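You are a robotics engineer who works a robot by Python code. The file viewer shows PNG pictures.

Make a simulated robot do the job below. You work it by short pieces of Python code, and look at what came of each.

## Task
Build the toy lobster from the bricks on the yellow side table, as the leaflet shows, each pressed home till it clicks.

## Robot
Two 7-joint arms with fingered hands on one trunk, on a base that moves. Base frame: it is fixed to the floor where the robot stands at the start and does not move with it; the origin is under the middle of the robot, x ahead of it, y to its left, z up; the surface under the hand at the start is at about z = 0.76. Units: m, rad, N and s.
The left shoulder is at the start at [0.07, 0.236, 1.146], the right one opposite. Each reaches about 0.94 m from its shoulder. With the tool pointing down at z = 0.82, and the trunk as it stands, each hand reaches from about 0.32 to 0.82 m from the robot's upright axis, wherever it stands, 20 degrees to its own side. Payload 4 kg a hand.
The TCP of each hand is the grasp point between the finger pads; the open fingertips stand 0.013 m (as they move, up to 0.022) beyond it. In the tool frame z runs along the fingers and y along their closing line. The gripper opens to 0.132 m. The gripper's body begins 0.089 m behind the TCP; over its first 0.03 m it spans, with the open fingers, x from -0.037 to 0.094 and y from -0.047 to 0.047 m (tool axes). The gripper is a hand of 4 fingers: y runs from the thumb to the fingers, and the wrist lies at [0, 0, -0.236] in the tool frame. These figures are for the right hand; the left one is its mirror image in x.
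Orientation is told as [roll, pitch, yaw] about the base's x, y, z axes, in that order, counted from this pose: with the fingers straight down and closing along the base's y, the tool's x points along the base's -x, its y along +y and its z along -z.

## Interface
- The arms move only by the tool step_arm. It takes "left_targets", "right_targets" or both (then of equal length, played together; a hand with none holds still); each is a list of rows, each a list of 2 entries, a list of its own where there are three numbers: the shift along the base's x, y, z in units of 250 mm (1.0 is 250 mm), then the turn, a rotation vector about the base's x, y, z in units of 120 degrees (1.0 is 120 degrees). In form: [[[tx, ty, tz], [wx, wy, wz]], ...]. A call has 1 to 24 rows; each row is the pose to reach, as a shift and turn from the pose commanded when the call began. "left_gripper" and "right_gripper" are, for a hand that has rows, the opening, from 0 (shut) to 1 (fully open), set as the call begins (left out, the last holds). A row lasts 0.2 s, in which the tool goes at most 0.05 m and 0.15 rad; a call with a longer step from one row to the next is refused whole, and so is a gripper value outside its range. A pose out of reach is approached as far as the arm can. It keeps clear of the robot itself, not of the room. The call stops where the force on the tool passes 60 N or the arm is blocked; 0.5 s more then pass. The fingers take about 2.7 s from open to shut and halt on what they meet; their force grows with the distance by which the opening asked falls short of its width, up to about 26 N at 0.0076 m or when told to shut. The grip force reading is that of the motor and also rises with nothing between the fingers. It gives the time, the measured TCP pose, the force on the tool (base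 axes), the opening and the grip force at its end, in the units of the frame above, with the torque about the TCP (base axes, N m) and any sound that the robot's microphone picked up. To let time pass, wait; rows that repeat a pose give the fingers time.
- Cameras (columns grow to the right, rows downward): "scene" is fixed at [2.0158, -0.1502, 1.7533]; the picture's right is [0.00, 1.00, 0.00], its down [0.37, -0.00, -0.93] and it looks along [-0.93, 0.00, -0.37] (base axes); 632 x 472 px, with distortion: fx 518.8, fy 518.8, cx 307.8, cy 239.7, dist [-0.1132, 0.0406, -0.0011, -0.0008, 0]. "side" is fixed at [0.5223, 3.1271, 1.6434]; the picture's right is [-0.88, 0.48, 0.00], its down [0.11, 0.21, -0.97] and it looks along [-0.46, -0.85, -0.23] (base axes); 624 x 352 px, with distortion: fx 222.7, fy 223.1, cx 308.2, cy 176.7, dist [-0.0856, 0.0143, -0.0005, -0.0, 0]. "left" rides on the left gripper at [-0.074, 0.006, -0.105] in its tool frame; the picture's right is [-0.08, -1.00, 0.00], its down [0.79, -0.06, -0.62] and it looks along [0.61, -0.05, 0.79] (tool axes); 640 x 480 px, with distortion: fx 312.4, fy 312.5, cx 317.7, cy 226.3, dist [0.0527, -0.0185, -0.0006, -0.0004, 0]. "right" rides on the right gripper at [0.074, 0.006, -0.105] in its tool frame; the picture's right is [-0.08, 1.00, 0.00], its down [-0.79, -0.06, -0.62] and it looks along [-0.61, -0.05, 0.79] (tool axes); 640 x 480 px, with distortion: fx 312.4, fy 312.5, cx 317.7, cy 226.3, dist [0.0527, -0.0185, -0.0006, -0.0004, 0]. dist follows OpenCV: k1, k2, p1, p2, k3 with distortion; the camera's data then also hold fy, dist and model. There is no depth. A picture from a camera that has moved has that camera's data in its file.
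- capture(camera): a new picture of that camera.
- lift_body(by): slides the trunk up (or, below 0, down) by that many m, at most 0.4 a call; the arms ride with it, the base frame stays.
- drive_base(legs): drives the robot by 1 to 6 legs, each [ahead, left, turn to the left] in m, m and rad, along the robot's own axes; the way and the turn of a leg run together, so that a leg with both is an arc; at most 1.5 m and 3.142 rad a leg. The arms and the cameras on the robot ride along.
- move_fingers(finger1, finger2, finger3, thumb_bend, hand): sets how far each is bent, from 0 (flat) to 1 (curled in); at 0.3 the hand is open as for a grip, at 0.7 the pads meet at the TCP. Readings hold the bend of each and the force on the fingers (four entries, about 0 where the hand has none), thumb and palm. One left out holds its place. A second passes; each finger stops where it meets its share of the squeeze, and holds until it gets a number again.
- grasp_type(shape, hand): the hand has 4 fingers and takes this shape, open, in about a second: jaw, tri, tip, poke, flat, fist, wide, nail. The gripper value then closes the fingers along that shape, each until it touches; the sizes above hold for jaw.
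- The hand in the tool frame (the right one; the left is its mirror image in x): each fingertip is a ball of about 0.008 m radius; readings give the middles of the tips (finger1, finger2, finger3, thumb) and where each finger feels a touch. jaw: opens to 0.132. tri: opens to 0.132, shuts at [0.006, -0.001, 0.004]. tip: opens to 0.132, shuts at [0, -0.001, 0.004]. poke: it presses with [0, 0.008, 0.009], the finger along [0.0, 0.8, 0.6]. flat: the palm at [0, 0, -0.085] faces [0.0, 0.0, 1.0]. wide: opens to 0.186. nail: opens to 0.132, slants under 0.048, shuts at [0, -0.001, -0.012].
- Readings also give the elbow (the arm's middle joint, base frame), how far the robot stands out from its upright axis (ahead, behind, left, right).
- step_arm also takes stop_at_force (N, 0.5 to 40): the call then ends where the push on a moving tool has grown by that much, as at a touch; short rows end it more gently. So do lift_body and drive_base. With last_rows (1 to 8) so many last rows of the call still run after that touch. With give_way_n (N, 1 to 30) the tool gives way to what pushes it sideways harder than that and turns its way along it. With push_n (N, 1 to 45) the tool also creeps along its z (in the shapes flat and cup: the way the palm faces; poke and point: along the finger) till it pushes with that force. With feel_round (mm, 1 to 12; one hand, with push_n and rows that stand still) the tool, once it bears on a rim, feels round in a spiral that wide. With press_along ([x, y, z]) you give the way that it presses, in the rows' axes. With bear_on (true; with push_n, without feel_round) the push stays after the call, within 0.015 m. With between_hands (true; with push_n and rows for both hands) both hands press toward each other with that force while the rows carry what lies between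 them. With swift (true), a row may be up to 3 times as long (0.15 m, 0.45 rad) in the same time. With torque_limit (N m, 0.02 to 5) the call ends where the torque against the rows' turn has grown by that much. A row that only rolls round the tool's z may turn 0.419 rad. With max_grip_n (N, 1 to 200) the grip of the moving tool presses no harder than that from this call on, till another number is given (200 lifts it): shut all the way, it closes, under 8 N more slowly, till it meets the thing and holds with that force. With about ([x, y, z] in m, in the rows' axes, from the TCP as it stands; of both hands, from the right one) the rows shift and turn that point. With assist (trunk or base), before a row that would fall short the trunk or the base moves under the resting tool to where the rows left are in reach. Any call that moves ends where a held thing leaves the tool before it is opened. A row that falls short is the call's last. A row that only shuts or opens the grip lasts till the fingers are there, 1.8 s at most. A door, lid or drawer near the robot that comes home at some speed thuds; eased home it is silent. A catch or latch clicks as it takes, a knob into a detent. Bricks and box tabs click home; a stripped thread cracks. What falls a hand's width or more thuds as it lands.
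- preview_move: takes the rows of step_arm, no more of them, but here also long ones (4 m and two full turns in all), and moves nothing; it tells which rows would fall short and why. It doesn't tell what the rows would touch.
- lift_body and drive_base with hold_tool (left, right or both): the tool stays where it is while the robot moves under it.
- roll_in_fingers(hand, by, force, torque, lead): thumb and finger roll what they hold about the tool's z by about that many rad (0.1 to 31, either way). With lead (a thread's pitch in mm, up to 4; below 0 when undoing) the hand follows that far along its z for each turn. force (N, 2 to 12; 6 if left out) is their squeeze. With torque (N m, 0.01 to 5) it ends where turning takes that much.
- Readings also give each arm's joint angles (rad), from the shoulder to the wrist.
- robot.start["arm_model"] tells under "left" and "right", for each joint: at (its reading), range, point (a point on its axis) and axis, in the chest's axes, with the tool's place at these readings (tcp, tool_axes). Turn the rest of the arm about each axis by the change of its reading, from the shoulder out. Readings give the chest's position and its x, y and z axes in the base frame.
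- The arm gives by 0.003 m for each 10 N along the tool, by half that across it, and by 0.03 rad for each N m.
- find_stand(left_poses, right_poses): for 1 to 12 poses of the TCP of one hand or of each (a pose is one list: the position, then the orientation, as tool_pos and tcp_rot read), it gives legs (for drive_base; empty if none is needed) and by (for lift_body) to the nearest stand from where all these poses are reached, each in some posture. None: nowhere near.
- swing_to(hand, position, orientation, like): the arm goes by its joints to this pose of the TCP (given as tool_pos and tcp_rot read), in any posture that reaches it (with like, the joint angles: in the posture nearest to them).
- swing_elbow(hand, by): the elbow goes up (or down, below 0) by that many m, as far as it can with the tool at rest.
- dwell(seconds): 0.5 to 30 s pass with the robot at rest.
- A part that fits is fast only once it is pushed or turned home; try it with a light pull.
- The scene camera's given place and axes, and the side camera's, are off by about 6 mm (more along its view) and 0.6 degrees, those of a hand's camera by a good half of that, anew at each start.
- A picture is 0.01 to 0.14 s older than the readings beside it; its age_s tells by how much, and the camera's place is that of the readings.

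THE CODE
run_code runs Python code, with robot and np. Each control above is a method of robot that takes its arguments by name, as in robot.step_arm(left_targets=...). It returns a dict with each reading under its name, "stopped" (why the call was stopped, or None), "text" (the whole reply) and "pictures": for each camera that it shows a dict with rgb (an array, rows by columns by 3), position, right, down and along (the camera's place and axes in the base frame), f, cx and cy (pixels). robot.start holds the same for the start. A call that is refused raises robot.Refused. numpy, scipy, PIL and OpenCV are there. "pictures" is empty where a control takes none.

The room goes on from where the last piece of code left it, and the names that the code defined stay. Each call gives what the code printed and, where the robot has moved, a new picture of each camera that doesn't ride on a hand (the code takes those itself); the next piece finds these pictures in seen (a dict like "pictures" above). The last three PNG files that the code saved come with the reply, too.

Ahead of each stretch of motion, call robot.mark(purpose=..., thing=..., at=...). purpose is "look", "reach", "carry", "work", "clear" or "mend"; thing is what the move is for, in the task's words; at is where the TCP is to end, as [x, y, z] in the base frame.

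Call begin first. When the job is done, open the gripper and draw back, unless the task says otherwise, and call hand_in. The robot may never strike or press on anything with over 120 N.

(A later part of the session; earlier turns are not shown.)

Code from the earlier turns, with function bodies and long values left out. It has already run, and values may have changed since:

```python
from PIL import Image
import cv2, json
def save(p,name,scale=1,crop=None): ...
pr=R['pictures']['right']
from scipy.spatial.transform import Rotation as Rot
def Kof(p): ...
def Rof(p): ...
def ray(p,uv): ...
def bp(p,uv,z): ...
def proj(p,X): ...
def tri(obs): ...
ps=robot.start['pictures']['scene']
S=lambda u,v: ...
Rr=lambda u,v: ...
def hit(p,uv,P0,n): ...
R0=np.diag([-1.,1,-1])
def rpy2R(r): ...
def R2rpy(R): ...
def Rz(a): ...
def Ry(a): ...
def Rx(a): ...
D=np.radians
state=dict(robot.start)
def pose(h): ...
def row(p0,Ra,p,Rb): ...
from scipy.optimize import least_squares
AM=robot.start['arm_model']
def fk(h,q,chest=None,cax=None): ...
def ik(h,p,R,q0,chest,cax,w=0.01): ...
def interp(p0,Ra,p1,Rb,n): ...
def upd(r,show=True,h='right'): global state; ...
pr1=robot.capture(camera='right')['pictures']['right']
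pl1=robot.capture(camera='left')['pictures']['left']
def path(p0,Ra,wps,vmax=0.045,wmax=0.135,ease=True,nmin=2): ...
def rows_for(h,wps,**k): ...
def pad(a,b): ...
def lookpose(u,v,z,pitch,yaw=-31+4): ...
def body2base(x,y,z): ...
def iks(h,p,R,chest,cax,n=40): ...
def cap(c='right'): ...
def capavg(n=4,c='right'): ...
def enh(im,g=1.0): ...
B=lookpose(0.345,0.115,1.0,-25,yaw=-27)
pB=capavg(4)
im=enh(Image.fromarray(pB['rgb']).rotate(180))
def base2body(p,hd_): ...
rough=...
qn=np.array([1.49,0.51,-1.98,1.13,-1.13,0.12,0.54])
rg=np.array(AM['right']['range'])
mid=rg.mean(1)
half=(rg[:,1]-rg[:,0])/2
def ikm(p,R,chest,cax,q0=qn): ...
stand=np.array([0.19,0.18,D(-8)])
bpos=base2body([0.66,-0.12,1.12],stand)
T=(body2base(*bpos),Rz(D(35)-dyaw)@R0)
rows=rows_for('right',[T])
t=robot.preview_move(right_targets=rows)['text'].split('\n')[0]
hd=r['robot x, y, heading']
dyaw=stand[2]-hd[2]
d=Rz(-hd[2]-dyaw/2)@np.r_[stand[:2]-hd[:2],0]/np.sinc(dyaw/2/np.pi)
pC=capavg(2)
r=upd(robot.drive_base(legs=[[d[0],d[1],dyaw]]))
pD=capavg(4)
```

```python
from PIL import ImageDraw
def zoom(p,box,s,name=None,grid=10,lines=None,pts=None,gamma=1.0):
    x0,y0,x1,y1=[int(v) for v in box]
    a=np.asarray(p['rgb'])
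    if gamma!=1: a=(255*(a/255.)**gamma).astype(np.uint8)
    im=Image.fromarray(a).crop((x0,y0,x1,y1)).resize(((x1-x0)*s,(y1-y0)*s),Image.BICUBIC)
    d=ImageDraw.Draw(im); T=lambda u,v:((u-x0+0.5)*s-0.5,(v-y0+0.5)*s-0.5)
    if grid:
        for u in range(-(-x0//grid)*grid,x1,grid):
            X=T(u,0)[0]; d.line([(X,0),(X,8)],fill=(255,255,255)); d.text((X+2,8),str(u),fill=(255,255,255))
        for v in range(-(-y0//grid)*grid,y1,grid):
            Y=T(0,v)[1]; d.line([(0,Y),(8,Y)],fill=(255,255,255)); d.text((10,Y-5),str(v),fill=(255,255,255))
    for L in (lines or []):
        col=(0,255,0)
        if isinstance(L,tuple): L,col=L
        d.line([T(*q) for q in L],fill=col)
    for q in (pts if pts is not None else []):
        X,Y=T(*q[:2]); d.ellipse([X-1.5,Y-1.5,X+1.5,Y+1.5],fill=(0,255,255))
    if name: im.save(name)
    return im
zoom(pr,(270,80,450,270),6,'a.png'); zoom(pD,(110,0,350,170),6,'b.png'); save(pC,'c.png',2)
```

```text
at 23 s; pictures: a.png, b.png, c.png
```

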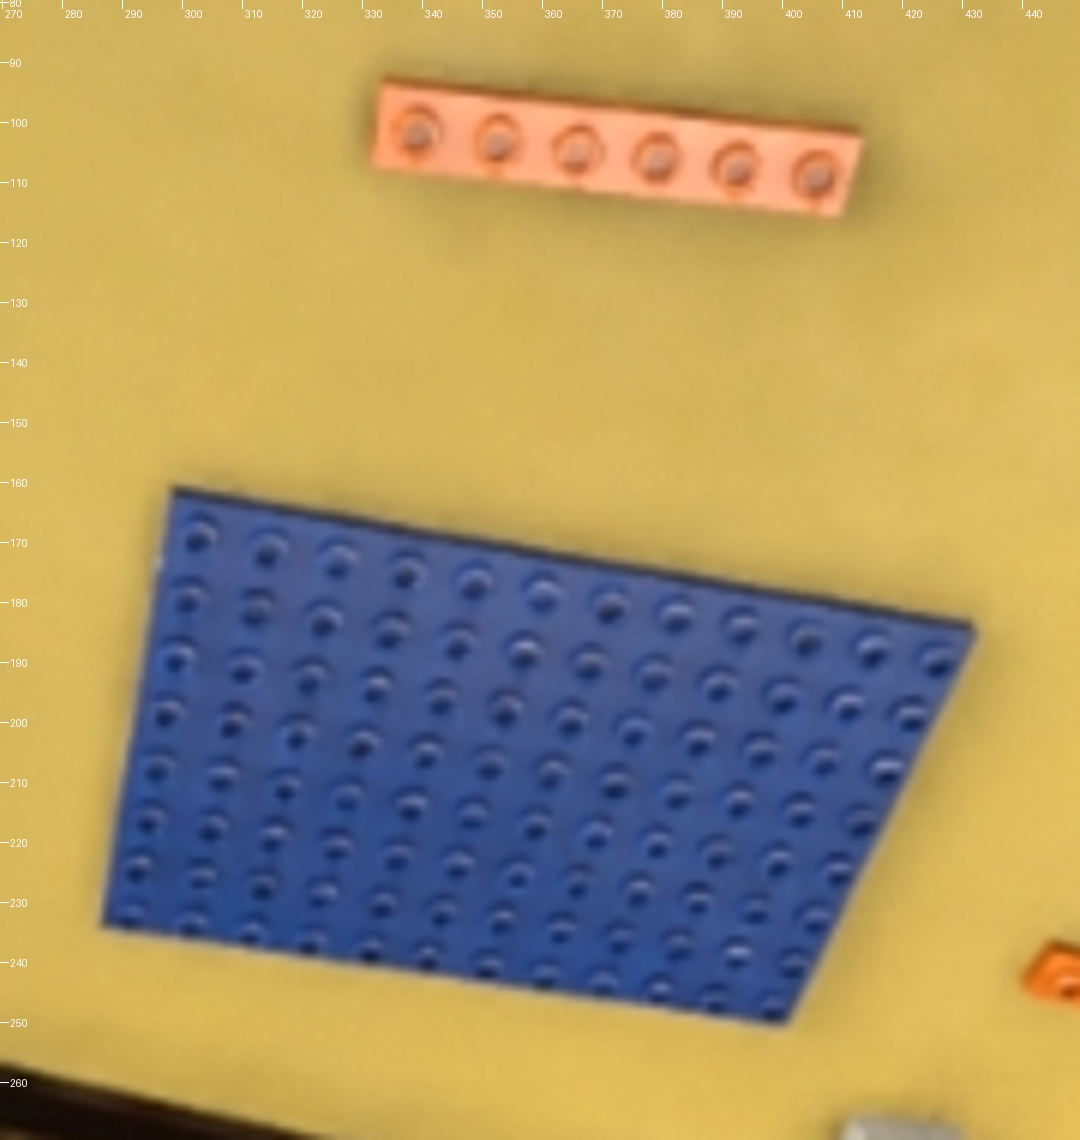

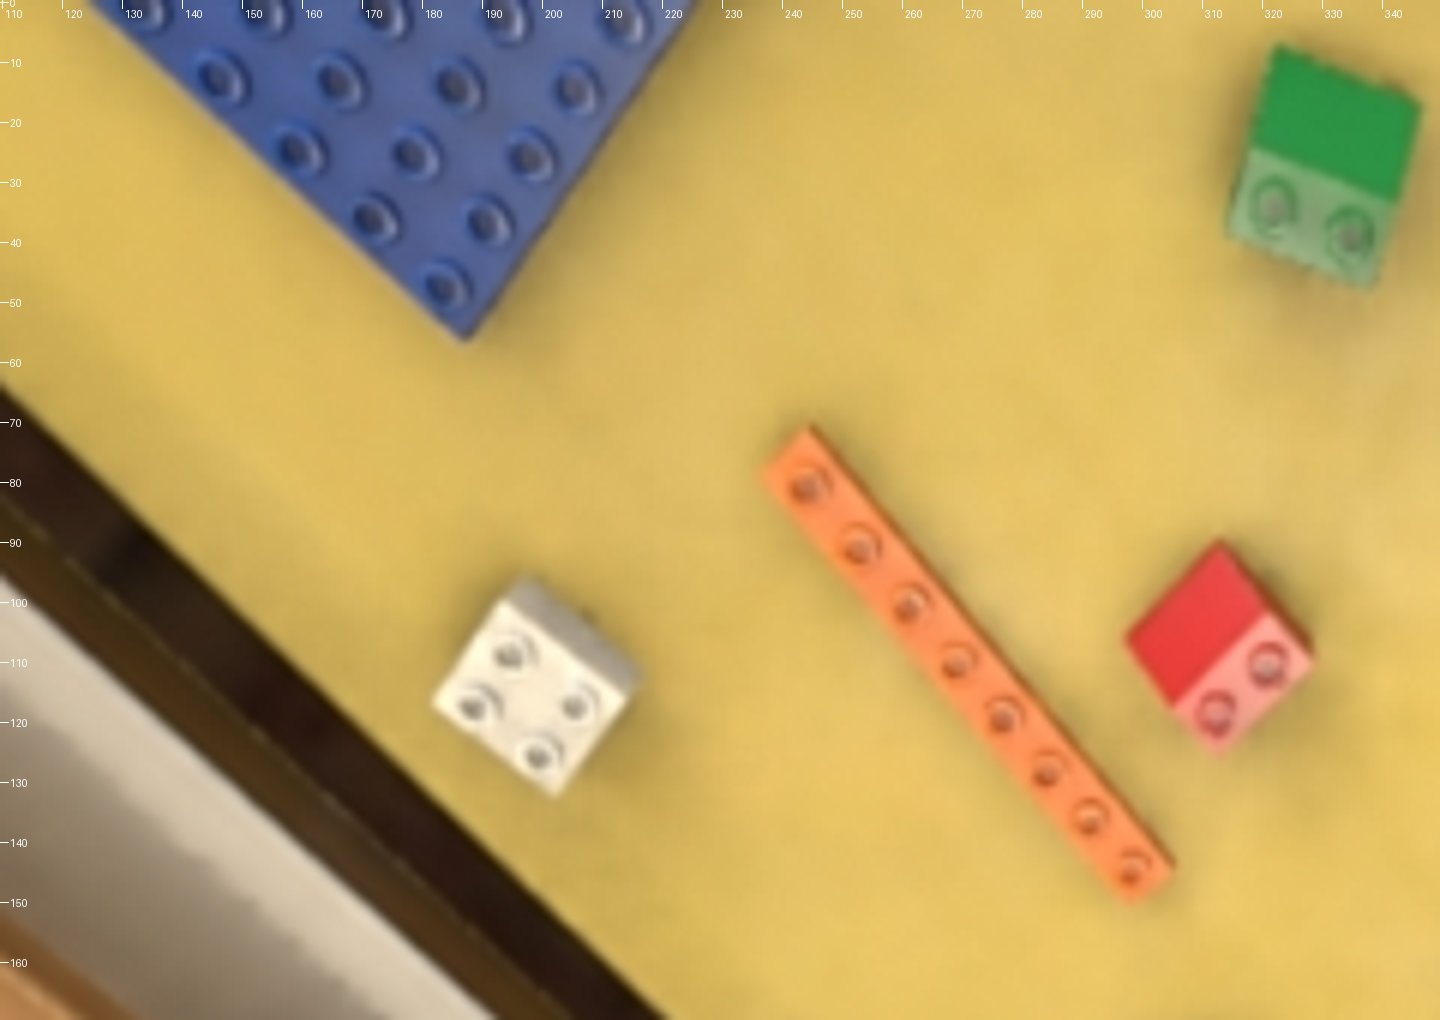

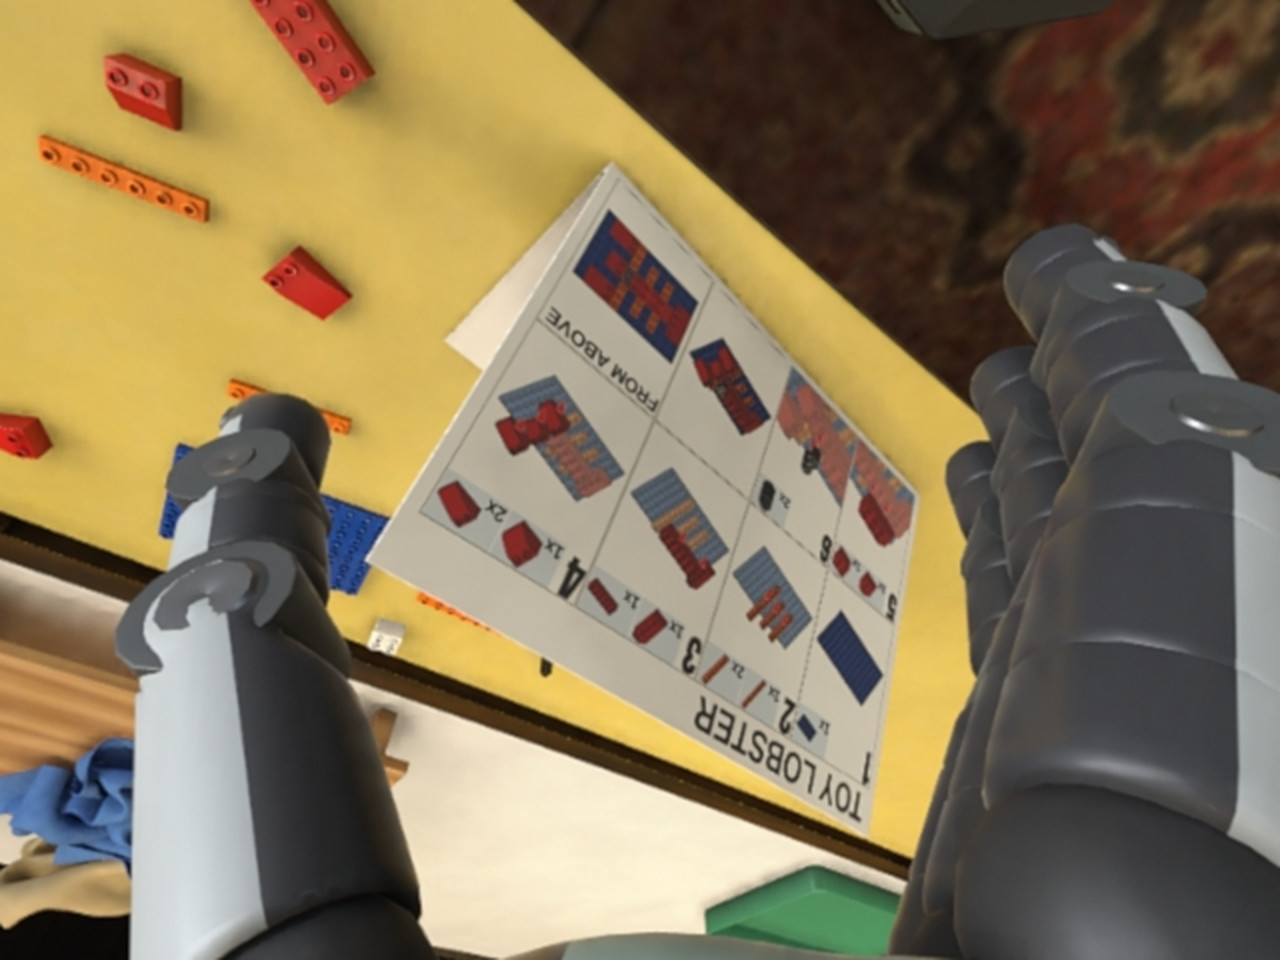

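```python
from scipy.ndimage import map_coordinates
from scipy.spatial import ConvexHull
PT=0.016; HB=0.0192; HP=0.0064; SR=0.0048; SH=0.0035; CL=0.0001; LIP=0.0034
def mk(kind,nx,ny,h):
    # local frame: origin at the footprint's centre, bottom; slopes fall toward +x, studs on the -x row
    a=nx*PT/2-CL; b=ny*PT/2-CL
    if kind=='box':
        V=[(x,y,z) for x in(-a,a) for y in(-b,b) for z in(0,h)]
        St=[((i-(nx-1)/2)*PT,(j-(ny-1)/2)*PT,h) for i in range(nx) for j in range(ny)]
    elif kind=='slope':
        V=[(x,y,z) for y in(-b,b) for x,z in[(-a,0),(a,0),(a,LIP),(-a+PT-CL,h),(-a,h)]]
        St=[(-(nx-1)/2*PT,(j-(ny-1)/2)*PT,h) for j in range(ny)]
    else:
        V=[(a*np.cos(t),a*np.sin(t),z) for t in np.arange(24)*np.pi/12 for z in(0,h)]; St=[(0,0,h)]
    return dict(V=np.array(V),St=np.array(St),h=h,nx=nx,ny=ny,kind=kind)
MOD=dict(plate=mk('box',12,8,HP),o3=mk('box',8,1,HP),o1=mk('box',6,1,HP),o2=mk('box',6,1,HP),b26=mk('box',6,2,HB),r22=mk('box',2,2,HB),white=mk('box',2,2,HB),
 s1=mk('slope',2,2,HB),s4=mk('slope',2,2,HB),green=mk('slope',2,2,HB),s2=mk('slope',3,2,HB),s3=mk('slope',3,2,HB),s5=mk('slope',2,4,HB),k1=mk('round',1,1,HB),k2=mk('round',1,1,HB))
COL=dict(plate='blue',o1='orange',o2='orange',o3='orange',k1='black',k2='black',white='white',green='green')
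col=lambda n:COL.get(n,'red')
def masks(p):
    if 'mk' in p: return p['mk']
    a=np.asarray(p['rgb']); hsv=cv2.cvtColor(a.astype(np.float32)/255,cv2.COLOR_RGB2HSV); H,Sa,V=hsv[...,0],hsv[...,1],hsv[...,2]
    m=dict(yellow=(H>36)&(H<62)&(Sa>0.35)&(V>0.33),orange=(H>11)&(H<34)&(Sa>0.33)&(V>0.35),red=((H<11)|(H>340))&(Sa>0.25)&(V>0.18),blue=(H>200)&(H<250)&(Sa>0.3),green=(H>90)&(H<160)&(Sa>0.2),black=(V<0.36)&(Sa<0.6),white=(Sa<0.25)&(V>0.5))
    p['mk']=m; return m
DELTA=np.zeros(6)
def cor(p,dl=None,ex=None):
    dl=DELTA if dl is None else dl
    if ex is not None: dl=dl+ex
    Rc=Rof(p); u,_,vt=np.linalg.svd(Rc); Rc=u@vt
    R2=Rot.from_rotvec(dl[3:]).as_matrix().T@Rc
    q=dict(p); q['position']=np.array(p['position'])+Rc.T@dl[:3]; q['right'],q['down'],q['along']=R2
    return q
def fproj(p,X):
    Xc=(np.asarray(X)-p['position'])@Rof(p).T; x=Xc[...,0]/Xc[...,2]; y=Xc[...,1]/Xc[...,2]
    k1,k2,p1,p2,k3=p['dist']; r2=x*x+y*y; f=1+k1*r2+k2*r2*r2
    return np.stack([p['f']*(x*f+2*p1*x*y+p2*(r2+2*x*x))+p['cx'],p.get('fy',p['f'])*(y*f+p1*(r2+2*y*y)+2*p2*x*y)+p['cy']],-1)
def T4(x,y,z,yaw): return (Rz(yaw),np.array([x,y,z]))
def tw(T,X): return np.asarray(X)@T[0].T+T[1]
circ=np.array([(np.cos(t),np.sin(t),0) for t in np.arange(16)*np.pi/8])
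def studpolys(c,m,T):
    out=[]
    for s in m['St']:
        uv=fproj(c,tw(T,np.r_[s+circ*SR,s+circ*SR+[0,0,SH]])).astype(np.float32); out.append(cv2.convexHull(uv)[:,0])
    return out
def render(c,m,T,studs=True,shape=(480,640)):
    im=np.zeros(shape,np.uint8)
    Xw=tw(T,m['V'])
    if ((Xw-c['position'])@c['along']).min()<0.03: return im
    uv=fproj(c,Xw).astype(np.float32)
    if np.abs(uv).max()>3000: return im
    cv2.fillConvexPoly(im,np.round(cv2.convexHull(uv)[:,0]*16).astype(np.int32),1,cv2.LINE_8,4)
    if studs:
        for P in studpolys(c,m,T): cv2.fillConvexPoly(im,np.round(P*16).astype(np.int32),1,cv2.LINE_8,4)
    return im
def measure(p,c,name,T,rng_=4,bg=('yellow',),step=2.0,excl=None):
    """outline samples: local 3D points, image normals, measured edge points"""
    m=MOD[name]; Xw=tw(T,m['V']); Xc=(Xw-c['position'])@Rof(c).T
    if Xc[:,2].min()<0.03: return None
    nn=Xc[:,:2]/Xc[:,2:]
    if np.abs(nn).max()>2.5: return None
    hv=ConvexHull(nn).vertices; uvv=fproj(c,Xw); cen=uvv.mean(0)
    sm=np.zeros((480,640),np.uint8)
    for P in studpolys(c,m,T): cv2.fillConvexPoly(sm,np.round(P*16).astype(np.int32),1,cv2.LINE_8,4)
    if name!='plate': sm=cv2.dilate(sm,np.ones((3,3),np.uint8))
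    if excl is not None: sm=sm|excl
    mk_=masks(p); inn=mk_[col(name)]; out=np.any([mk_[b] for b in bg],0)
    if 'lin' not in p: p['lin']=np.asarray(p['rgb']).astype(np.float32)
    img=p['lin']; Xs=[];Ns=[];Us=[]
    ts=np.arange(-rng_-3,rng_+3.01,0.25)
    for i,j in zip(hv,np.roll(hv,-1)):
        Lp=np.linalg.norm(uvv[i]-uvv[j]); mg=0 if m['kind']=='round' else 2.0
        if Lp<2*mg+0.5: continue
        n=max(1,int((Lp-2*mg)/step)); 
        for s in (mg+(np.arange(n)+0.5)/n*(Lp-2*mg))/Lp:
            X=m['V'][i]*(1-s)+m['V'][j]*s; u=fproj(c,tw(T,X)); u2=fproj(c,tw(T,X+(m['V'][j]-m['V'][i])*0.01))
            if not(rng_+4<u[0]<635-rng_ and rng_+4<u[1]<475-rng_): continue
            if sm[int(round(u[1])),int(round(u[0]))]: continue
            t=(u2-u)/np.linalg.norm(u2-u); nrm=np.array([t[1],-t[0]])
            if nrm@(u-cen)<0: nrm=-nrm
            P=u+ts[:,None]*nrm
            prof=np.stack([map_coordinates(img[...,k],[P[:,1],P[:,0]],order=1) for k in range(3)],1)
            Pi=np.round(P).astype(int); ii=inn[Pi[:,1],Pi[:,0]]; oo=out[Pi[:,1],Pi[:,0]]
            ks=[k for k in range(10,len(ts)-10) if ii[k-8] and oo[k+8] and oo[k+10]]
            if not ks: continue
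            # chroma profile: shading and shadow cancel
            chp=prof/(prof.sum(1,keepdims=True)+1e-6) if col(name) not in('black','white') else prof/255
            k=max(ks,key=lambda k:np.linalg.norm(chp[k+2]-chp[k-2]))
            dc=prof[k+7]-prof[k-7]
            if np.linalg.norm(dc)<20: continue
            f=(prof[k-7:k+8]-prof[k-7])@dc/(dc@dc)
            w=np.where((f[:-1]<0.5)&(f[1:]>=0.5))[0]
            if not len(w): continue
            w=w[-1]; t0=ts[k-7+w]+0.25*(0.5-f[w])/(f[w+1]-f[w])
            Xs.append(X);Ns.append(nrm);Us.append(u+t0*nrm)
    if len(Xs)<4: return None
    return np.array(Xs),np.array(Ns),np.array(Us)
def res(c,T,M): return ((fproj(c,tw(T,M[0]))-M[2])*M[1]).sum(1)
def coarse(p,name,x0,z,yaws=None,rad=0.03):
    c=cor(p); mk_=masks(p)[col(name)].astype(np.uint8); n,lab,st,ce=cv2.connectedComponentsWithStats(cv2.morphologyEx(mk_,cv2.MORPH_OPEN,np.ones((3,3),np.uint8)))
    u=fproj(c,np.array([x0[0],x0[1],z+0.008])); k=1+np.argmin([np.linalg.norm(ce[i]-u)+(1e3 if st[i,4]<40 else 0) for i in range(1,n)])
    tgt=(lab==k); X=bp(c,ce[k],z+MOD[name]['h']/2); best=[]
    for yw in (np.arange(0,360,5) if yaws is None else yaws):
        xy=X[:2].copy()
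        for _ in range(2):
            r_=render(c,MOD[name],T4(*xy,z,D(yw))); v,uu=np.nonzero(r_)
            xy+=(bp(c,ce[k],z)-bp(c,np.array([uu.mean(),v.mean()]),z))[:2]
        r_=render(c,MOD[name],T4(*xy,z,D(yw)))>0
        best.append(((r_&tgt).sum()/(r_|tgt).sum(),xy[0],xy[1],D(yw)))
    best.sort(reverse=True); return best
ZT=0.757; POSE={}
for n,p in dict(plate=pr,o2=pr,s3=pr,white=pD,o3=pD,s4=pD,green=pD,k1=pD,k2=pD,r22=pD,s5=pD,s1=pC,o1=pC,s2=pC,b26=pr1).items():
    x0=dict(rough,plate=[0.67,-0.33],white=[0.82,-0.2])[n]
    b=coarse(p,n,x0,ZT,yaws=[0] if n[0]=='k' else None); POSE[n]=np.array(b[0][1:]); print(n,[(round(q[0],2),round(np.degrees(q[3]))) for q in b[:4]],POSE[n])
def wire(c,name,T):
    m=MOD[name]; V=m['V']; L=[]
    H=ConvexHull(V); cam=(c['position']-T[1])@T[0]; E={}
    for f,eq in zip(H.simplices,H.equations):
        for a,b in((0,1),(1,2),(0,2)): E.setdefault(tuple(sorted((f[a],f[b]))),[]).append(eq)
    for (i,j),e in E.items():
        vis=[q[:3]@cam+q[3]>0 for q in e]
        if e[0][:3]@e[1][:3]<(0.999 if m['kind']!='round' else 0.9) and any(vis) or sum(vis)==1: L.append(list(fproj(c,tw(T,np.linspace(V[i],V[j],6)))))
    for s in m['St']: L.append(list(fproj(c,tw(T,s+np.r_[circ,circ[:1]]*SR+[0,0,SH]))))
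    return L
def TP(n): return T4(POSE[n][0],POSE[n][1],ZT,POSE[n][2])
def allwire(p,names=None):
    c=cor(p); L=[]
    for n in names or POSE:
        if render(c,MOD[n],TP(n),False).any(): L+=wire(c,n,TP(n))
    return L
zoom(pD,(110,0,480,230),4,'a.png',lines=allwire(pD),grid=20); zoom(pC,(0,0,260,340),4,'b.png',lines=allwire(pC),grid=20); zoom(pr,(170,80,490,300),4,'c.png',lines=allwire(pr),grid=20)
```

```text
plate [(np.float64(0.96), 255), (np.float64(0.96), 75), (np.float64(0.91), 250), (np.float64(0.91), 70)] [ 0.6699 -0.3305  4.4506]
o2 [(np.float64(0.96), 260), (np.float64(0.96), 80), (np.float64(0.81), 255), (np.float64(0.81), 75)] [ 0.5141 -0.3088  4.5379]
s3 [(np.float64(0.73), 290), (np.float64(0.72), 285), (np.float64(0.72), 280), (np.float64(0.71), 295)] [ 0.6043 -0.5421  5.0615]
white [(np.float64(0.85), 350), (np.float64(0.85), 260), (np.float64(0.85), 170), (np.float64(0.85), 80)] [ 0.8138 -0.2213  6.1087]
o3 [(np.float64(0.88), 250), (np.float64(0.88), 70), (np.float64(0.83), 245), (np.float64(0.83), 65)] [ 0.7614 -0.1315  4.3633]
s4 [(np.float64(0.76), 75), (np.float64(0.76), 70), (np.float64(0.75), 340), (np.float64(0.75), 345)] [ 0.7247 -0.0867  1.309 ]
green [(np.float64(0.87), 10), (np.float64(0.86), 105), (np.float64(0.86), 15), (np.float64(0.85), 20)] [ 0.6311 -0.1152  0.1745]
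k1 [(np.float64(0.28), 0)] [ 0.8966 -0.1585  0.    ]
k2 [(np.float64(0.28), 0)] [ 0.8966 -0.1585  0.    ]
r22 [(np.float64(0.61), 270), (np.float64(0.61), 180), (np.float64(0.61), 90), (np.float64(0.61), 0)] [0.6903 0.136  4.7124]
s5 [(np.float64(0.85), 80), (np.float64(0.83), 85), (np.float64(0.83), 75), (np.float64(0.8), 70)] [0.7823 0.1064 1.3963]
s1 [(np.float64(0.59), 290), (np.float64(0.58), 295), (np.float64(0.58), 285), (np.float64(0.58), 300)] [ 0.2921 -0.3917  5.0615]
o1 [(np.float64(0.93), 260), (np.float64(0.93), 80), (np.float64(0.83), 265), (np.float64(0.83), 85)] [ 0.3517 -0.4093  4.5379]
s2 [(np.float64(0.76), 50), (np.float64(0.76), 40), (np.float64(0.76), 45), (np.float64(0.76), 55)] [ 0.3964 -0.2935  0.8727]
b26 [(np.float64(0.69), 230), (np.float64(0.69), 50), (np.float64(0.69), 220), (np.float64(0.69), 40)] [ 0.2168 -0.2902  4.0143]
at 23 s; pictures: a.png, b.png, c.png
```

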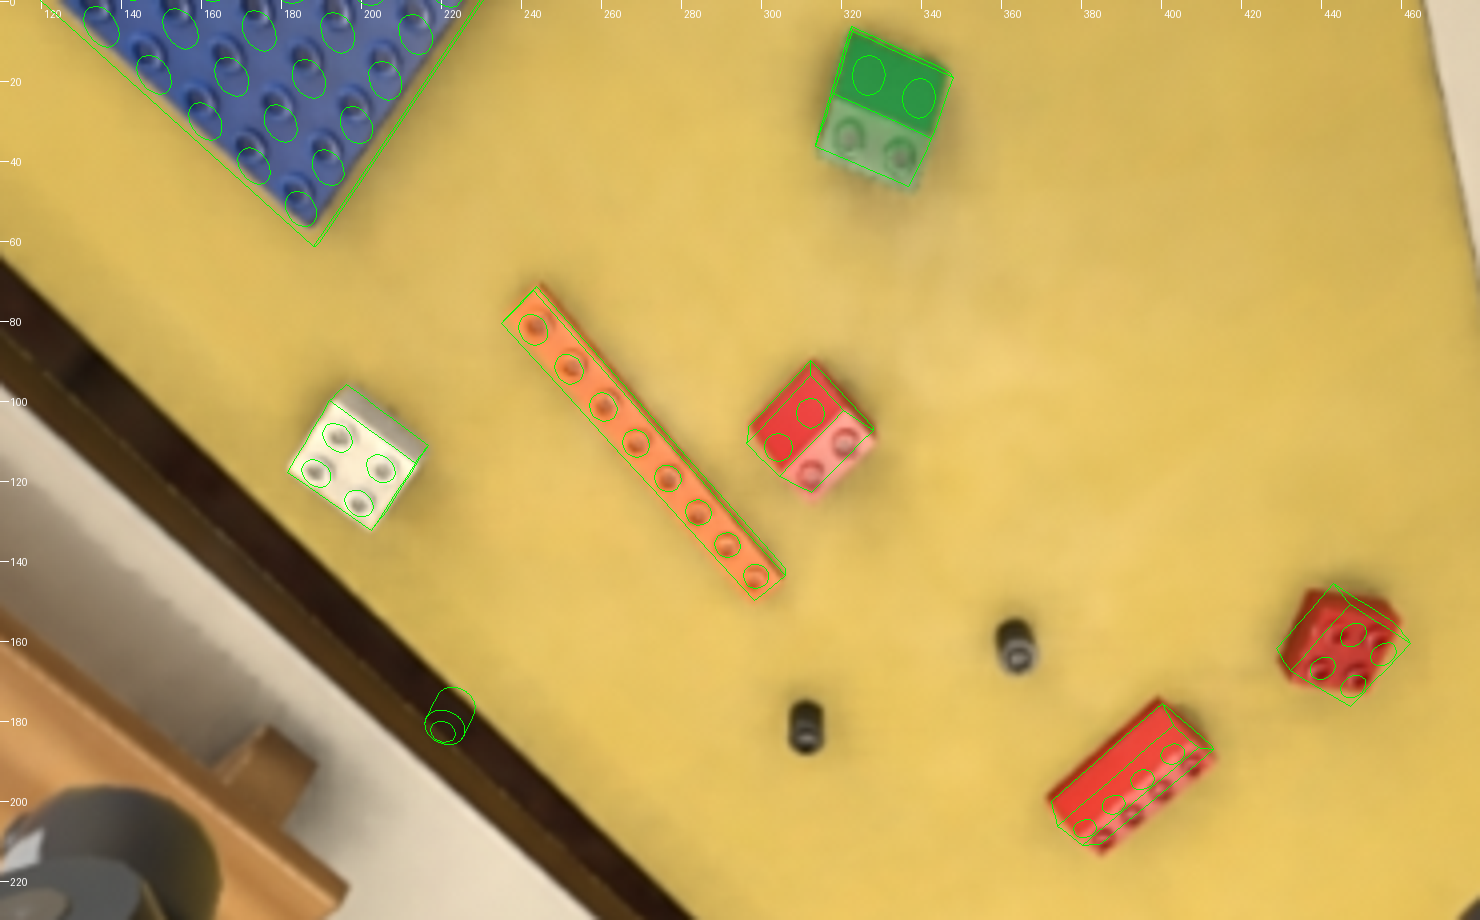

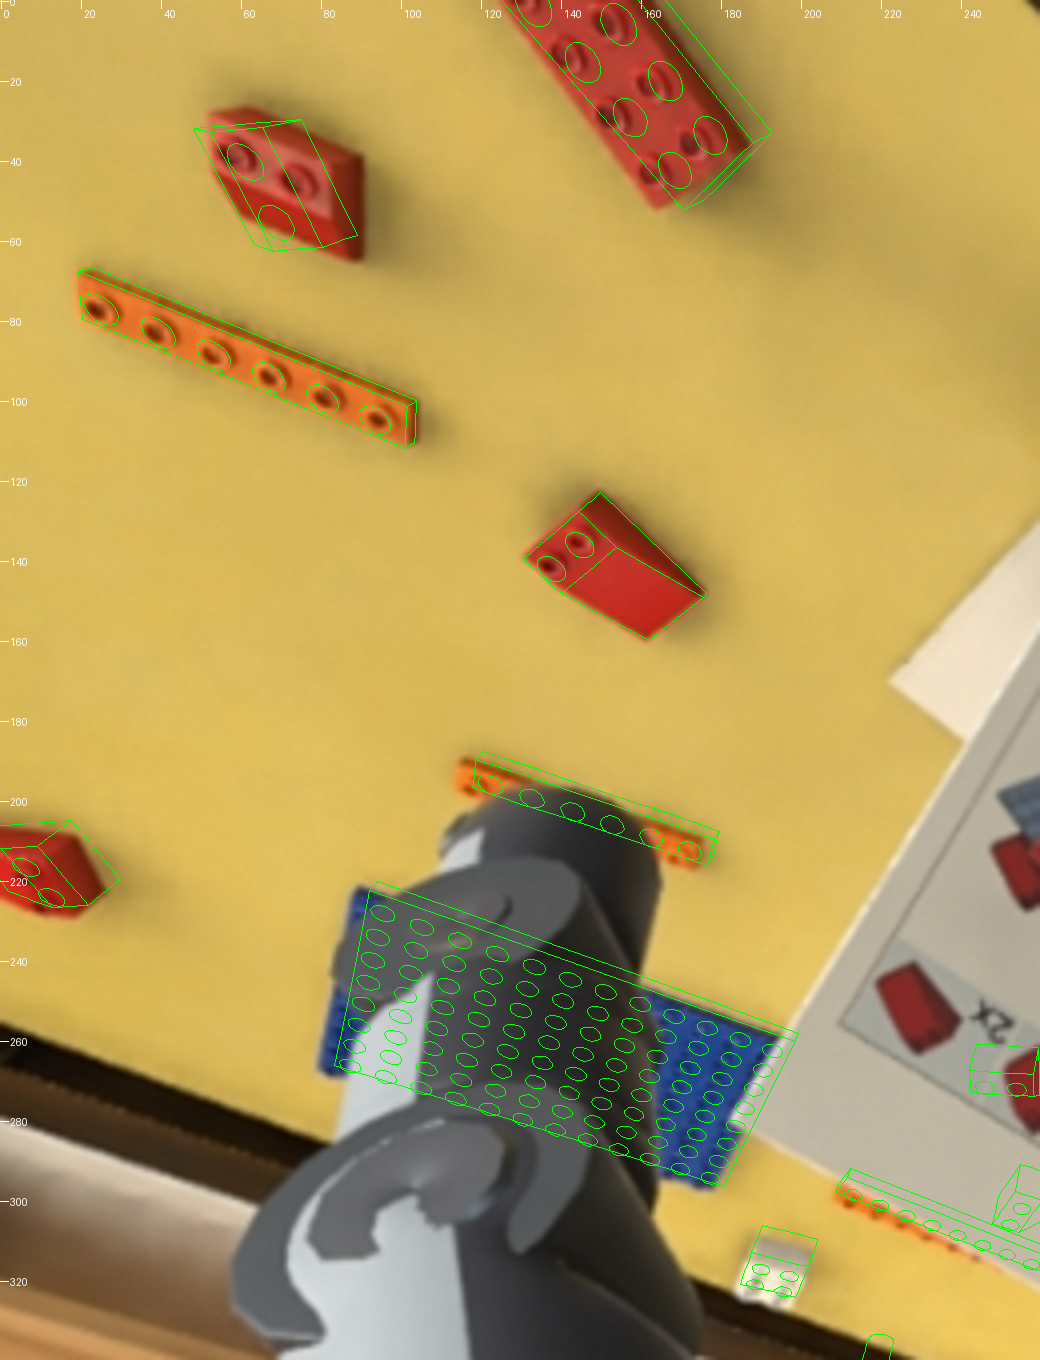

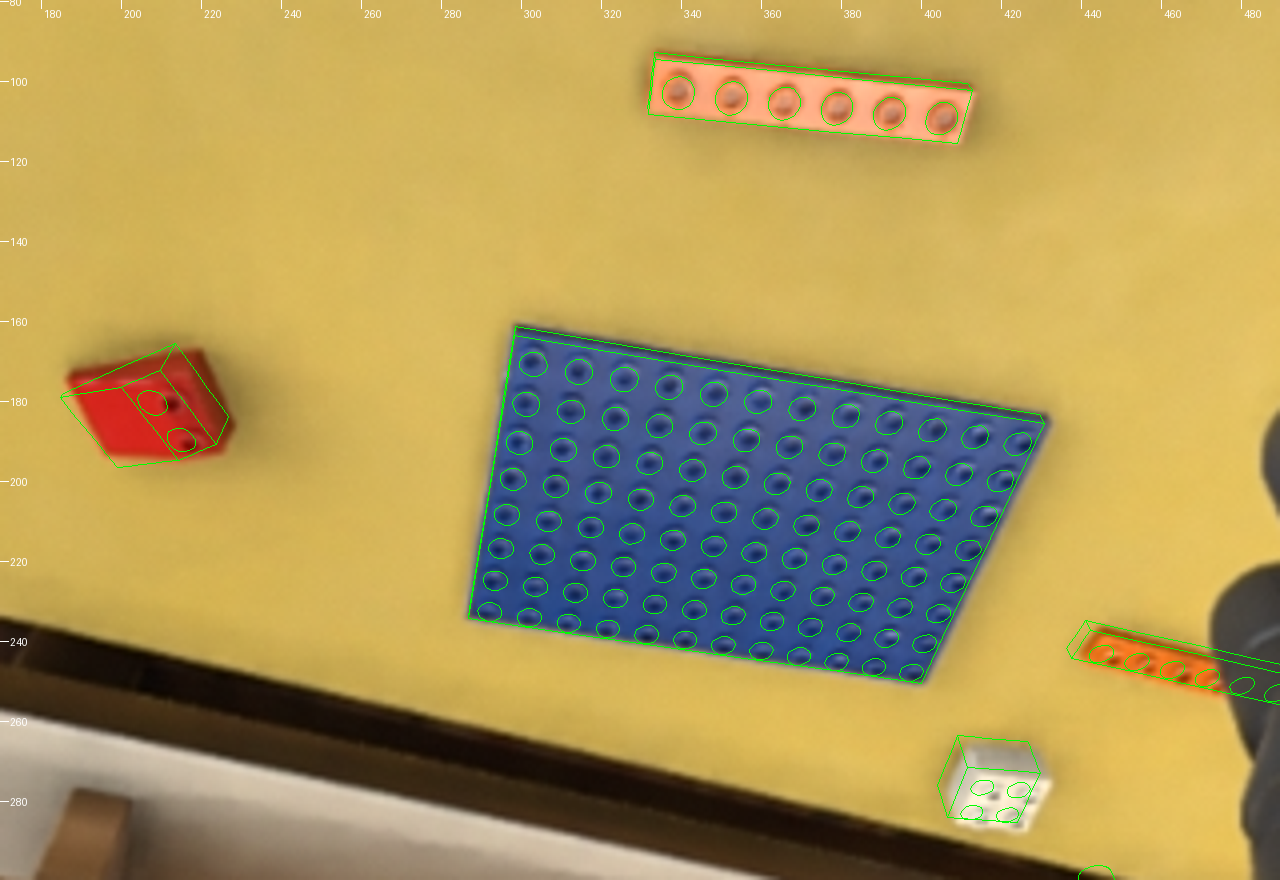

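```python
def masks(p):
    if 'mk2' in p: return p['mk2']
    a=np.asarray(p['rgb']); hsv=cv2.cvtColor(a.astype(np.float32)/255,cv2.COLOR_RGB2HSV); H,Sa,V=hsv[...,0],hsv[...,1],hsv[...,2]
    m=dict(yellow=(H>37)&(H<62)&(Sa>0.35)&(V>0.3),orange=(H>11)&(H<35)&(Sa>0.33)&(V>0.33),red=((H<24)|(H>340))&(Sa>0.22)&(V>0.15),blue=(H>200)&(H<250)&(Sa>0.3),green=(H>75)&(H<160)&(Sa>0.2),black=(V<0.40)|(Sa<0.2),white=(Sa<0.3)&(V>0.45))
    p['mk2']=m; return m
for n,p,yw in [('s3',pr,range(260,320,3)),('s4',pD,range(230,280,3)),('green',pD,range(170,220,3)),('r22',pD,range(0,90,3)),('s5',pD,range(240,290,3)),('s1',pC,range(-60,60,3)),('s2',pC,range(20,80,3)),('b26',pr1,range(20,80,3))]:
    b=coarse(p,n,POSE[n],ZT,yaws=yw); POSE[n]=np.array(b[0][1:]); print(n,[(round(float(q[0]),2),round(np.degrees(q[3]))) for q in b[:4]],POSE[n])
POSE['k1']=np.r_[bp(pD,(363.5,161),ZT+0.011)[:2],0]; POSE['k2']=np.r_[bp(pD,(311,181),ZT+0.011)[:2],0]
def fit1(p,name,x,z,its=(6,3,2),c=None,bg=('yellow',),excl=None):
    c=c or cor(p); x=np.array(x,float); M=None
    for r_ in its:
        M=measure(p,c,name,T4(x[0],x[1],z,x[2]),r_,bg,excl=excl)
        if M is None: return None,None
        x0=x.copy()
        x=least_squares(lambda v:np.r_[res(c,T4(v[0],v[1],z,v[2]),M),(v-x0)*[50,50,2]],x,loss='soft_l1',f_scale=0.4,x_scale=[.001,.001,.02]).x
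    return x,M
OBS=[]  # (picture, name, samples)
PICS=[]
def addpic(p,names,its=(7,4,2),**k):
    if not any(q is p for q in PICS): PICS.append(p)
    for n in names:
        x,M=fit1(p,n,POSE[n],ZT,its,**k)
        if M is None: print(n,'none'); continue
        e=res(cor(p),T4(x[0],x[1],ZT,x[2]),M)
        print(n,len(e),'rms %.2f'%np.sqrt(np.mean(e**2)),'mean %.2f'%e.mean(),((x-POSE[n])*[1000,1000,57.3]).round(1))
        OBS.append((p,n,M))
addpic(pr,['plate','o2','s3','white']); print()
addpic(pD,['plate','white','o3','s4','green','k1','k2','r22','s5']);print()
addpic(pr1,['plate','o2','s3','s2','s1','o1','b26']);print()
addpic(pC,['s1','o1','s2','b26'])
def bundle(show=True):
    global DELTA,ZT
    names=sorted({o[1] for o in OBS}); pid={id(p):i for i,p in enumerate(PICS)}
    x0=np.r_[DELTA,ZT,np.concatenate([POSE[n] for n in names]),np.zeros(6*len(PICS))]
    o=7+3*len(names)
    def f(v):
        cs=[cor(p,v[:6],v[o+6*i:o+6*i+6]) for i,p in enumerate(PICS)]; out=[]
        for p,n,M in OBS:
            k=7+3*names.index(n); e=res(cs[pid[id(p)]],T4(v[k],v[k+1],v[6],v[k+2]),M)
            e=e-BIAS
            e=np.sign(e)*np.sqrt(2*0.16*(np.sqrt(1+e*e/0.16)-1))
            out.append(e/0.3*min(1,np.sqrt(16/len(e))))
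        out.append(v[:6]/[.003,.003,.003,.006,.006,.006]); out.append((v[o:].reshape(-1,6)/[.0003,.0003,.0003,.0012,.0012,.0012]).ravel())
        out.append((v[7:o]-x0[7:o])*0.5)
        if ZTOUCH is not None: out.append([(v[6]-ZTOUCH)/0.0004])
        return np.concatenate(out)
    s=least_squares(f,x0,x_scale=np.r_[[.001]*7,[.001,.001,.02]*len(names),[.001]*(6*len(PICS))],max_nfev=15)
    v=s.x; DELTA=v[:6]; ZT=v[6]
    for i,n in enumerate(names): POSE[n]=v[7+3*i:10+3*i]
    sd=np.sqrt(np.diag(np.linalg.pinv(s.jac.T@s.jac)))
    if show:
        print('DELTA',(DELTA*1000).round(2),'sd',(sd[:6]*1000).round(2),'ZT %.4f'%ZT,sd[6].round(4),'cost',round(s.cost,1))
        print((v[o:].reshape(-1,6)*1000).round(1))
ZTOUCH=None; BIAS=0.0
bundle()
for n in POSE: print(n,POSE[n][:2],np.degrees(POSE[n][2]).round(1))
zoom(pD,(110,0,480,230),4,'a.png',lines=allwire(pD),grid=20); zoom(pC,(0,0,260,240),4,'b.png',lines=allwire(pC),grid=20); zoom(pr,(170,80,490,300),4,'c.png',lines=allwire(pr),grid=20)
```

```text
s3 [(0.95, 278), (0.95, 275), (0.95, 281), (0.93, 284)] [ 0.6025 -0.5401  4.852 ]
s4 [(0.92, 251), (0.91, 254), (0.9, 248), (0.89, 257)] [ 0.7241 -0.0872  4.3808]
green [(0.92, 191), (0.91, 194), (0.91, 188), (0.9, 197)] [ 0.6303 -0.1154  3.3336]
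r22 [(0.89, 15), (0.88, 21), (0.88, 12), (0.88, 24)] [0.6895 0.1334 0.2618]
s5 [(0.91, 261), (0.9, 258), (0.9, 255), (0.88, 264)] [0.781  0.1014 4.5553]
s1 [(0.96, -9), (0.95, -12), (0.93, -15), (0.93, -6)] [ 0.2911 -0.3842 -0.1571]
s2 [(0.94, 50), (0.94, 47), (0.92, 53), (0.91, 44)] [ 0.3957 -0.2936  0.8727]
b26 [(0.92, 44), (0.9, 41), (0.9, 47), (0.86, 38)] [ 0.2159 -0.289   0.7679]
plate 169 rms 0.42 mean -0.33 [-0.9  0.4 -0.2]
o2 79 rms 0.83 mean 0.67 [ 0.7  0.3 -1. ]
s3 39 rms 0.44 mean -0.30 [-0.6  0.9 -0.8]
white 14 rms 0.24 mean -0.01 [ 4.7  4.7 -4.6]

plate 70 rms 0.17 mean 0.01 [-4.7 -3.   0.1]
white 31 rms 0.18 mean -0.07 [-0.3  0.1 -2.8]
o3 75 rms 0.38 mean 0.01 [-0.3 -0.4 -1.9]
s4 32 rms 0.29 mean 0.06 [-0.6  0.3  4.4]
green 46 rms 0.36 mean 0.26 [0.7 0.3 1.5]
k1 19 rms 0.60 mean 0.14 [  0.6   0.5 -25.5]
k2 18 rms 0.08 mean 0.02 [ 1.3  0.9 21.9]
r22 21 rms 0.17 mean 0.13 [ 0.2 -0.6  6.2]
s5 33 rms 0.20 mean 0.06 [-0.2  0.2 -1.2]

plate 76 rms 0.28 mean 0.19 [-1.2  0.2 -0.3]
o2 21 rms 0.11 mean 0.02 [-0.3 -0.1 -0.5]
s3 13 rms 0.15 mean -0.05 [-1.1  2.4 -2. ]
s2 23 rms 0.20 mean 0.04 [-3.1  6.1 -0.5]
s1 18 rms 0.18 mean -0.12 [-1.9  7.3  0.7]
o1 24 rms 0.08 mean 0.02 [-2.8  8.6  1. ]
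b26 50 rms 0.14 mean 0.08 [-0.3  0.5 -0.4]

s1 46 rms 0.48 mean -0.42 [-0.4  0.3  0.1]
o1 67 rms 0.41 mean 0.05 [-0.2  0.6  0.9]
s2 41 rms 0.24 mean -0.14 [-0.5 -0.2 -0.2]
b26 46 rms 0.09 mean 0.00 [ 0.5 -5.  -0.5]
DELTA [-4.65  3.89  2.97  2.1   5.45  1.74] sd [1.16 2.11 2.47 1.56 1.74 1.94] ZT 0.7587 0.0031 cost 161.5
[[-0.1 -0.2  0.2  1.6 -0.9 -0.5]
 [-0.1  0.4 -0.1 -1.7 -0.5 -1.6]
 [-0.1  0.2 -0.2 -2.2 -0.8 -0.8]
 [ 0.2 -0.3  0.1  2.3  2.4  2.9]]
plate [ 0.6707 -0.3328] 255.0
o2 [ 0.5168 -0.3119] 259.3
s3 [ 0.6036 -0.5404] 277.1
white [ 0.8185 -0.2203] 347.0
o3 [ 0.7663 -0.1314] 248.2
s4 [ 0.7286 -0.0868] 255.6
green [ 0.6366 -0.1152] 192.7
k1 [0.7592 0.0235] -23.8
k2 [ 0.8325 -0.03  ] 20.0
r22 [0.6944 0.1327] 21.3
s5 [0.7854 0.1016] 259.9
s1 [ 0.2921 -0.3804] -8.9
o1 [ 0.3518 -0.4046] 260.9
s2 [ 0.3955 -0.2911] 49.6
b26 [ 0.2185 -0.2923] 43.7
at 23 s; pictures: a.png, b.png, c.png
```

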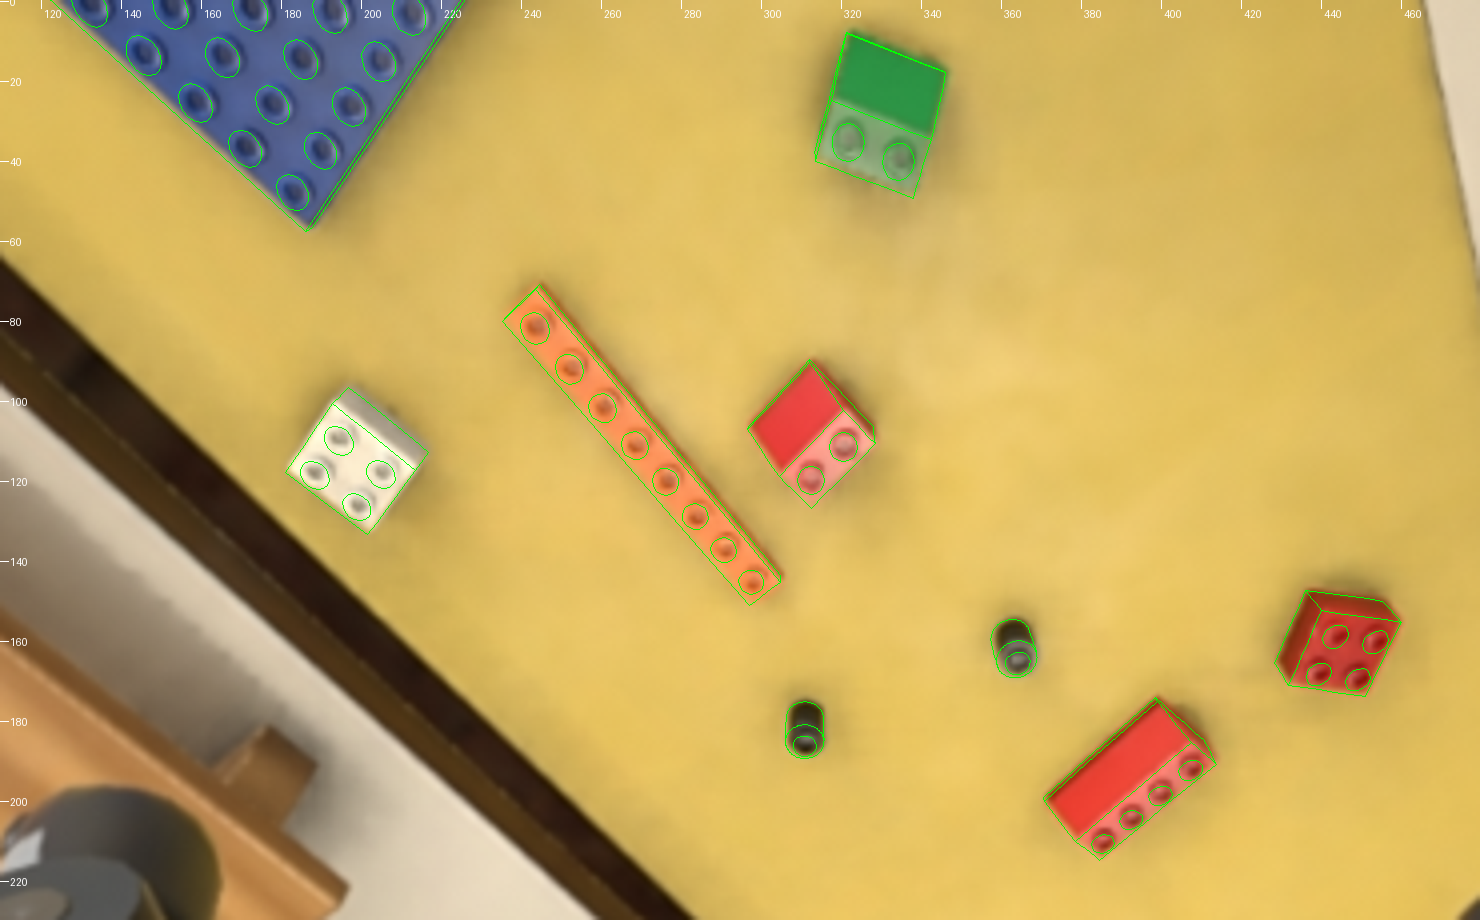

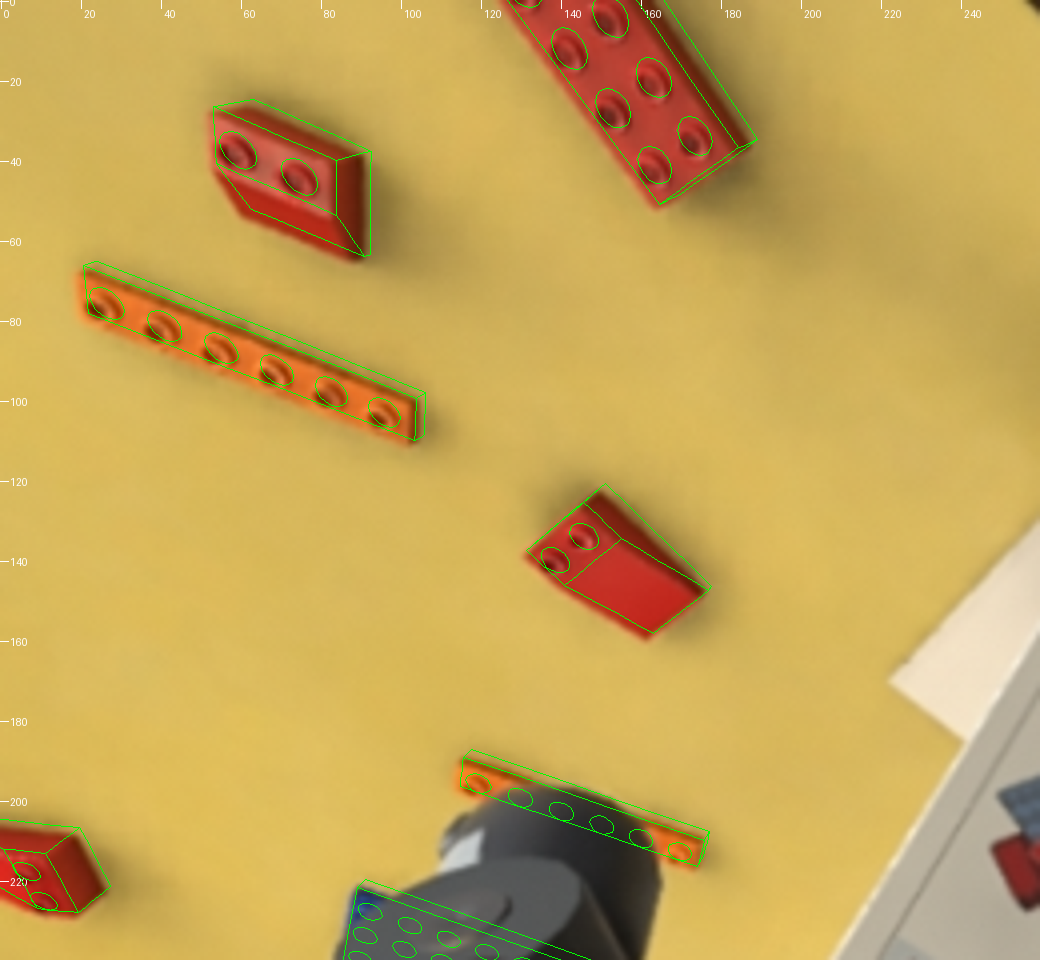

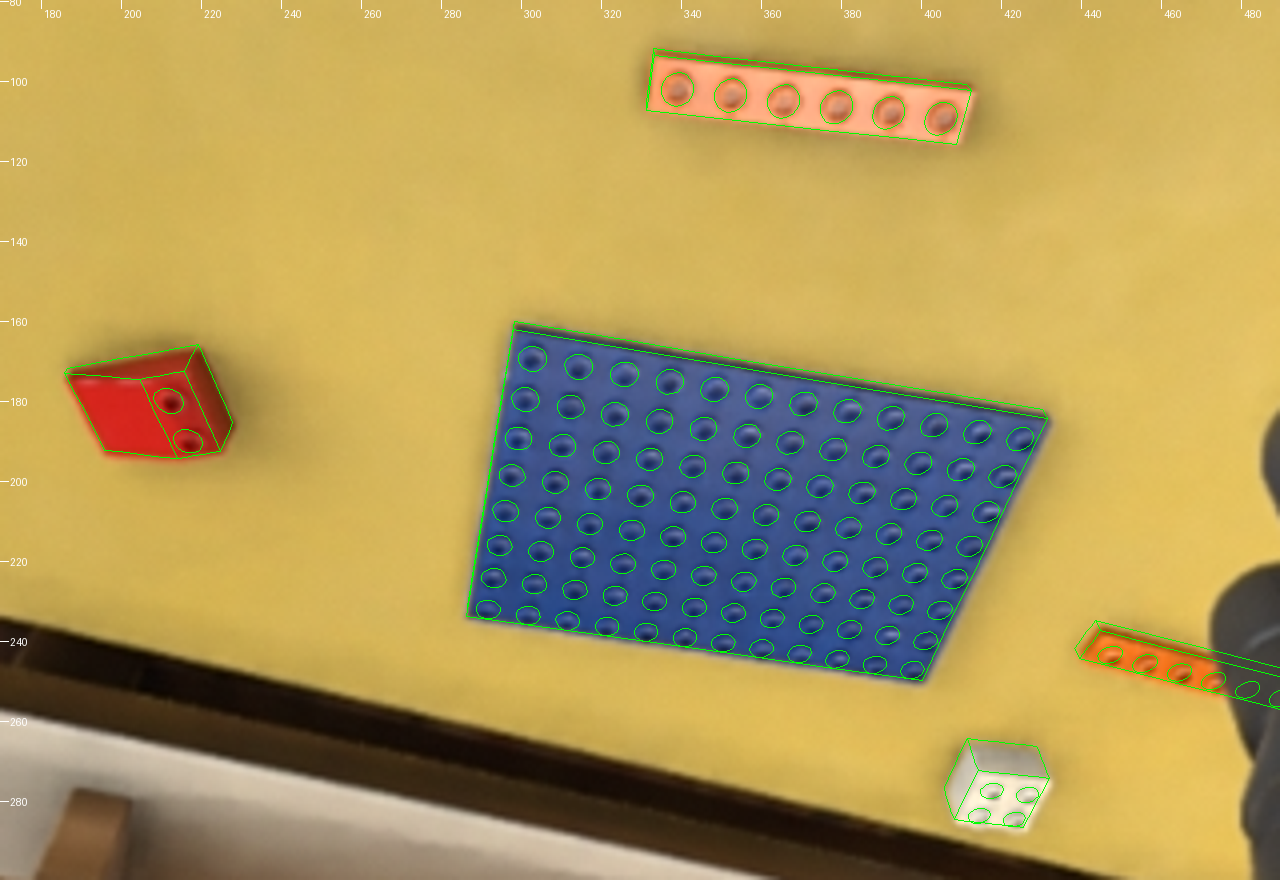

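```python
def down(yaw): return Rz(yaw)@R0
def go(wps,grip=None,h='right',check=True,vmax=0.045,wmax=0.135,hold=0,show=True,**k):
    rows=rows_for(h,wps,vmax=vmax,wmax=wmax); rows=rows+[rows[-1]]*hold
    assert len(rows)<=24,len(rows)
    if check:
        t=robot.preview_move(**{h+'_targets':rows})['text'].split('\n')[0]
        assert 'every row' in t,t
    kw={h+'_targets':rows}
    if grip is not None: kw[h+'_gripper']=float(np.clip(grip/0.132,0,1))
    return upd(robot.step_arm(**kw,**k),show,h)
x,y,a=POSE['o3']; yw=a-np.pi
tgt=np.array([x,y,0.835])
robot.mark(purpose='reach',thing='orange 1x8 plate',at=[x,y,0.775])
r=go([(tgt,down(yw))],grip=0.026,vmax=0.035)
print(r['right_fingertips'],r['right_joint angles'],tgt,yw)
p1=capavg(4); zoom(p1,(0,0,640,480),2,'a.png',lines=allwire(p1),grid=40)
```

```text
t 25.7 stop None pos [0.7651, -0.1323, 0.8359] rot [-0.004, 0.001, 1.185] F [0.3, -1.2, -0.4] M [0.0, 0.02, -0.01] w 0.0271 ff 0.1
[[0.0228, 0.0184, 0.005], [0.0003, 0.0172, 0.0042], [-0.0228, 0.0178, 0.0053], [0.0005, -0.0227, 0.0033]] [1.684, 0.468, -2.189, 1.325, -1.035, 0.225, -0.433] [ 0.7663 -0.1314  0.835 ] 1.1900686698737877
at 26 s; pictures: scene, side, a.png
```

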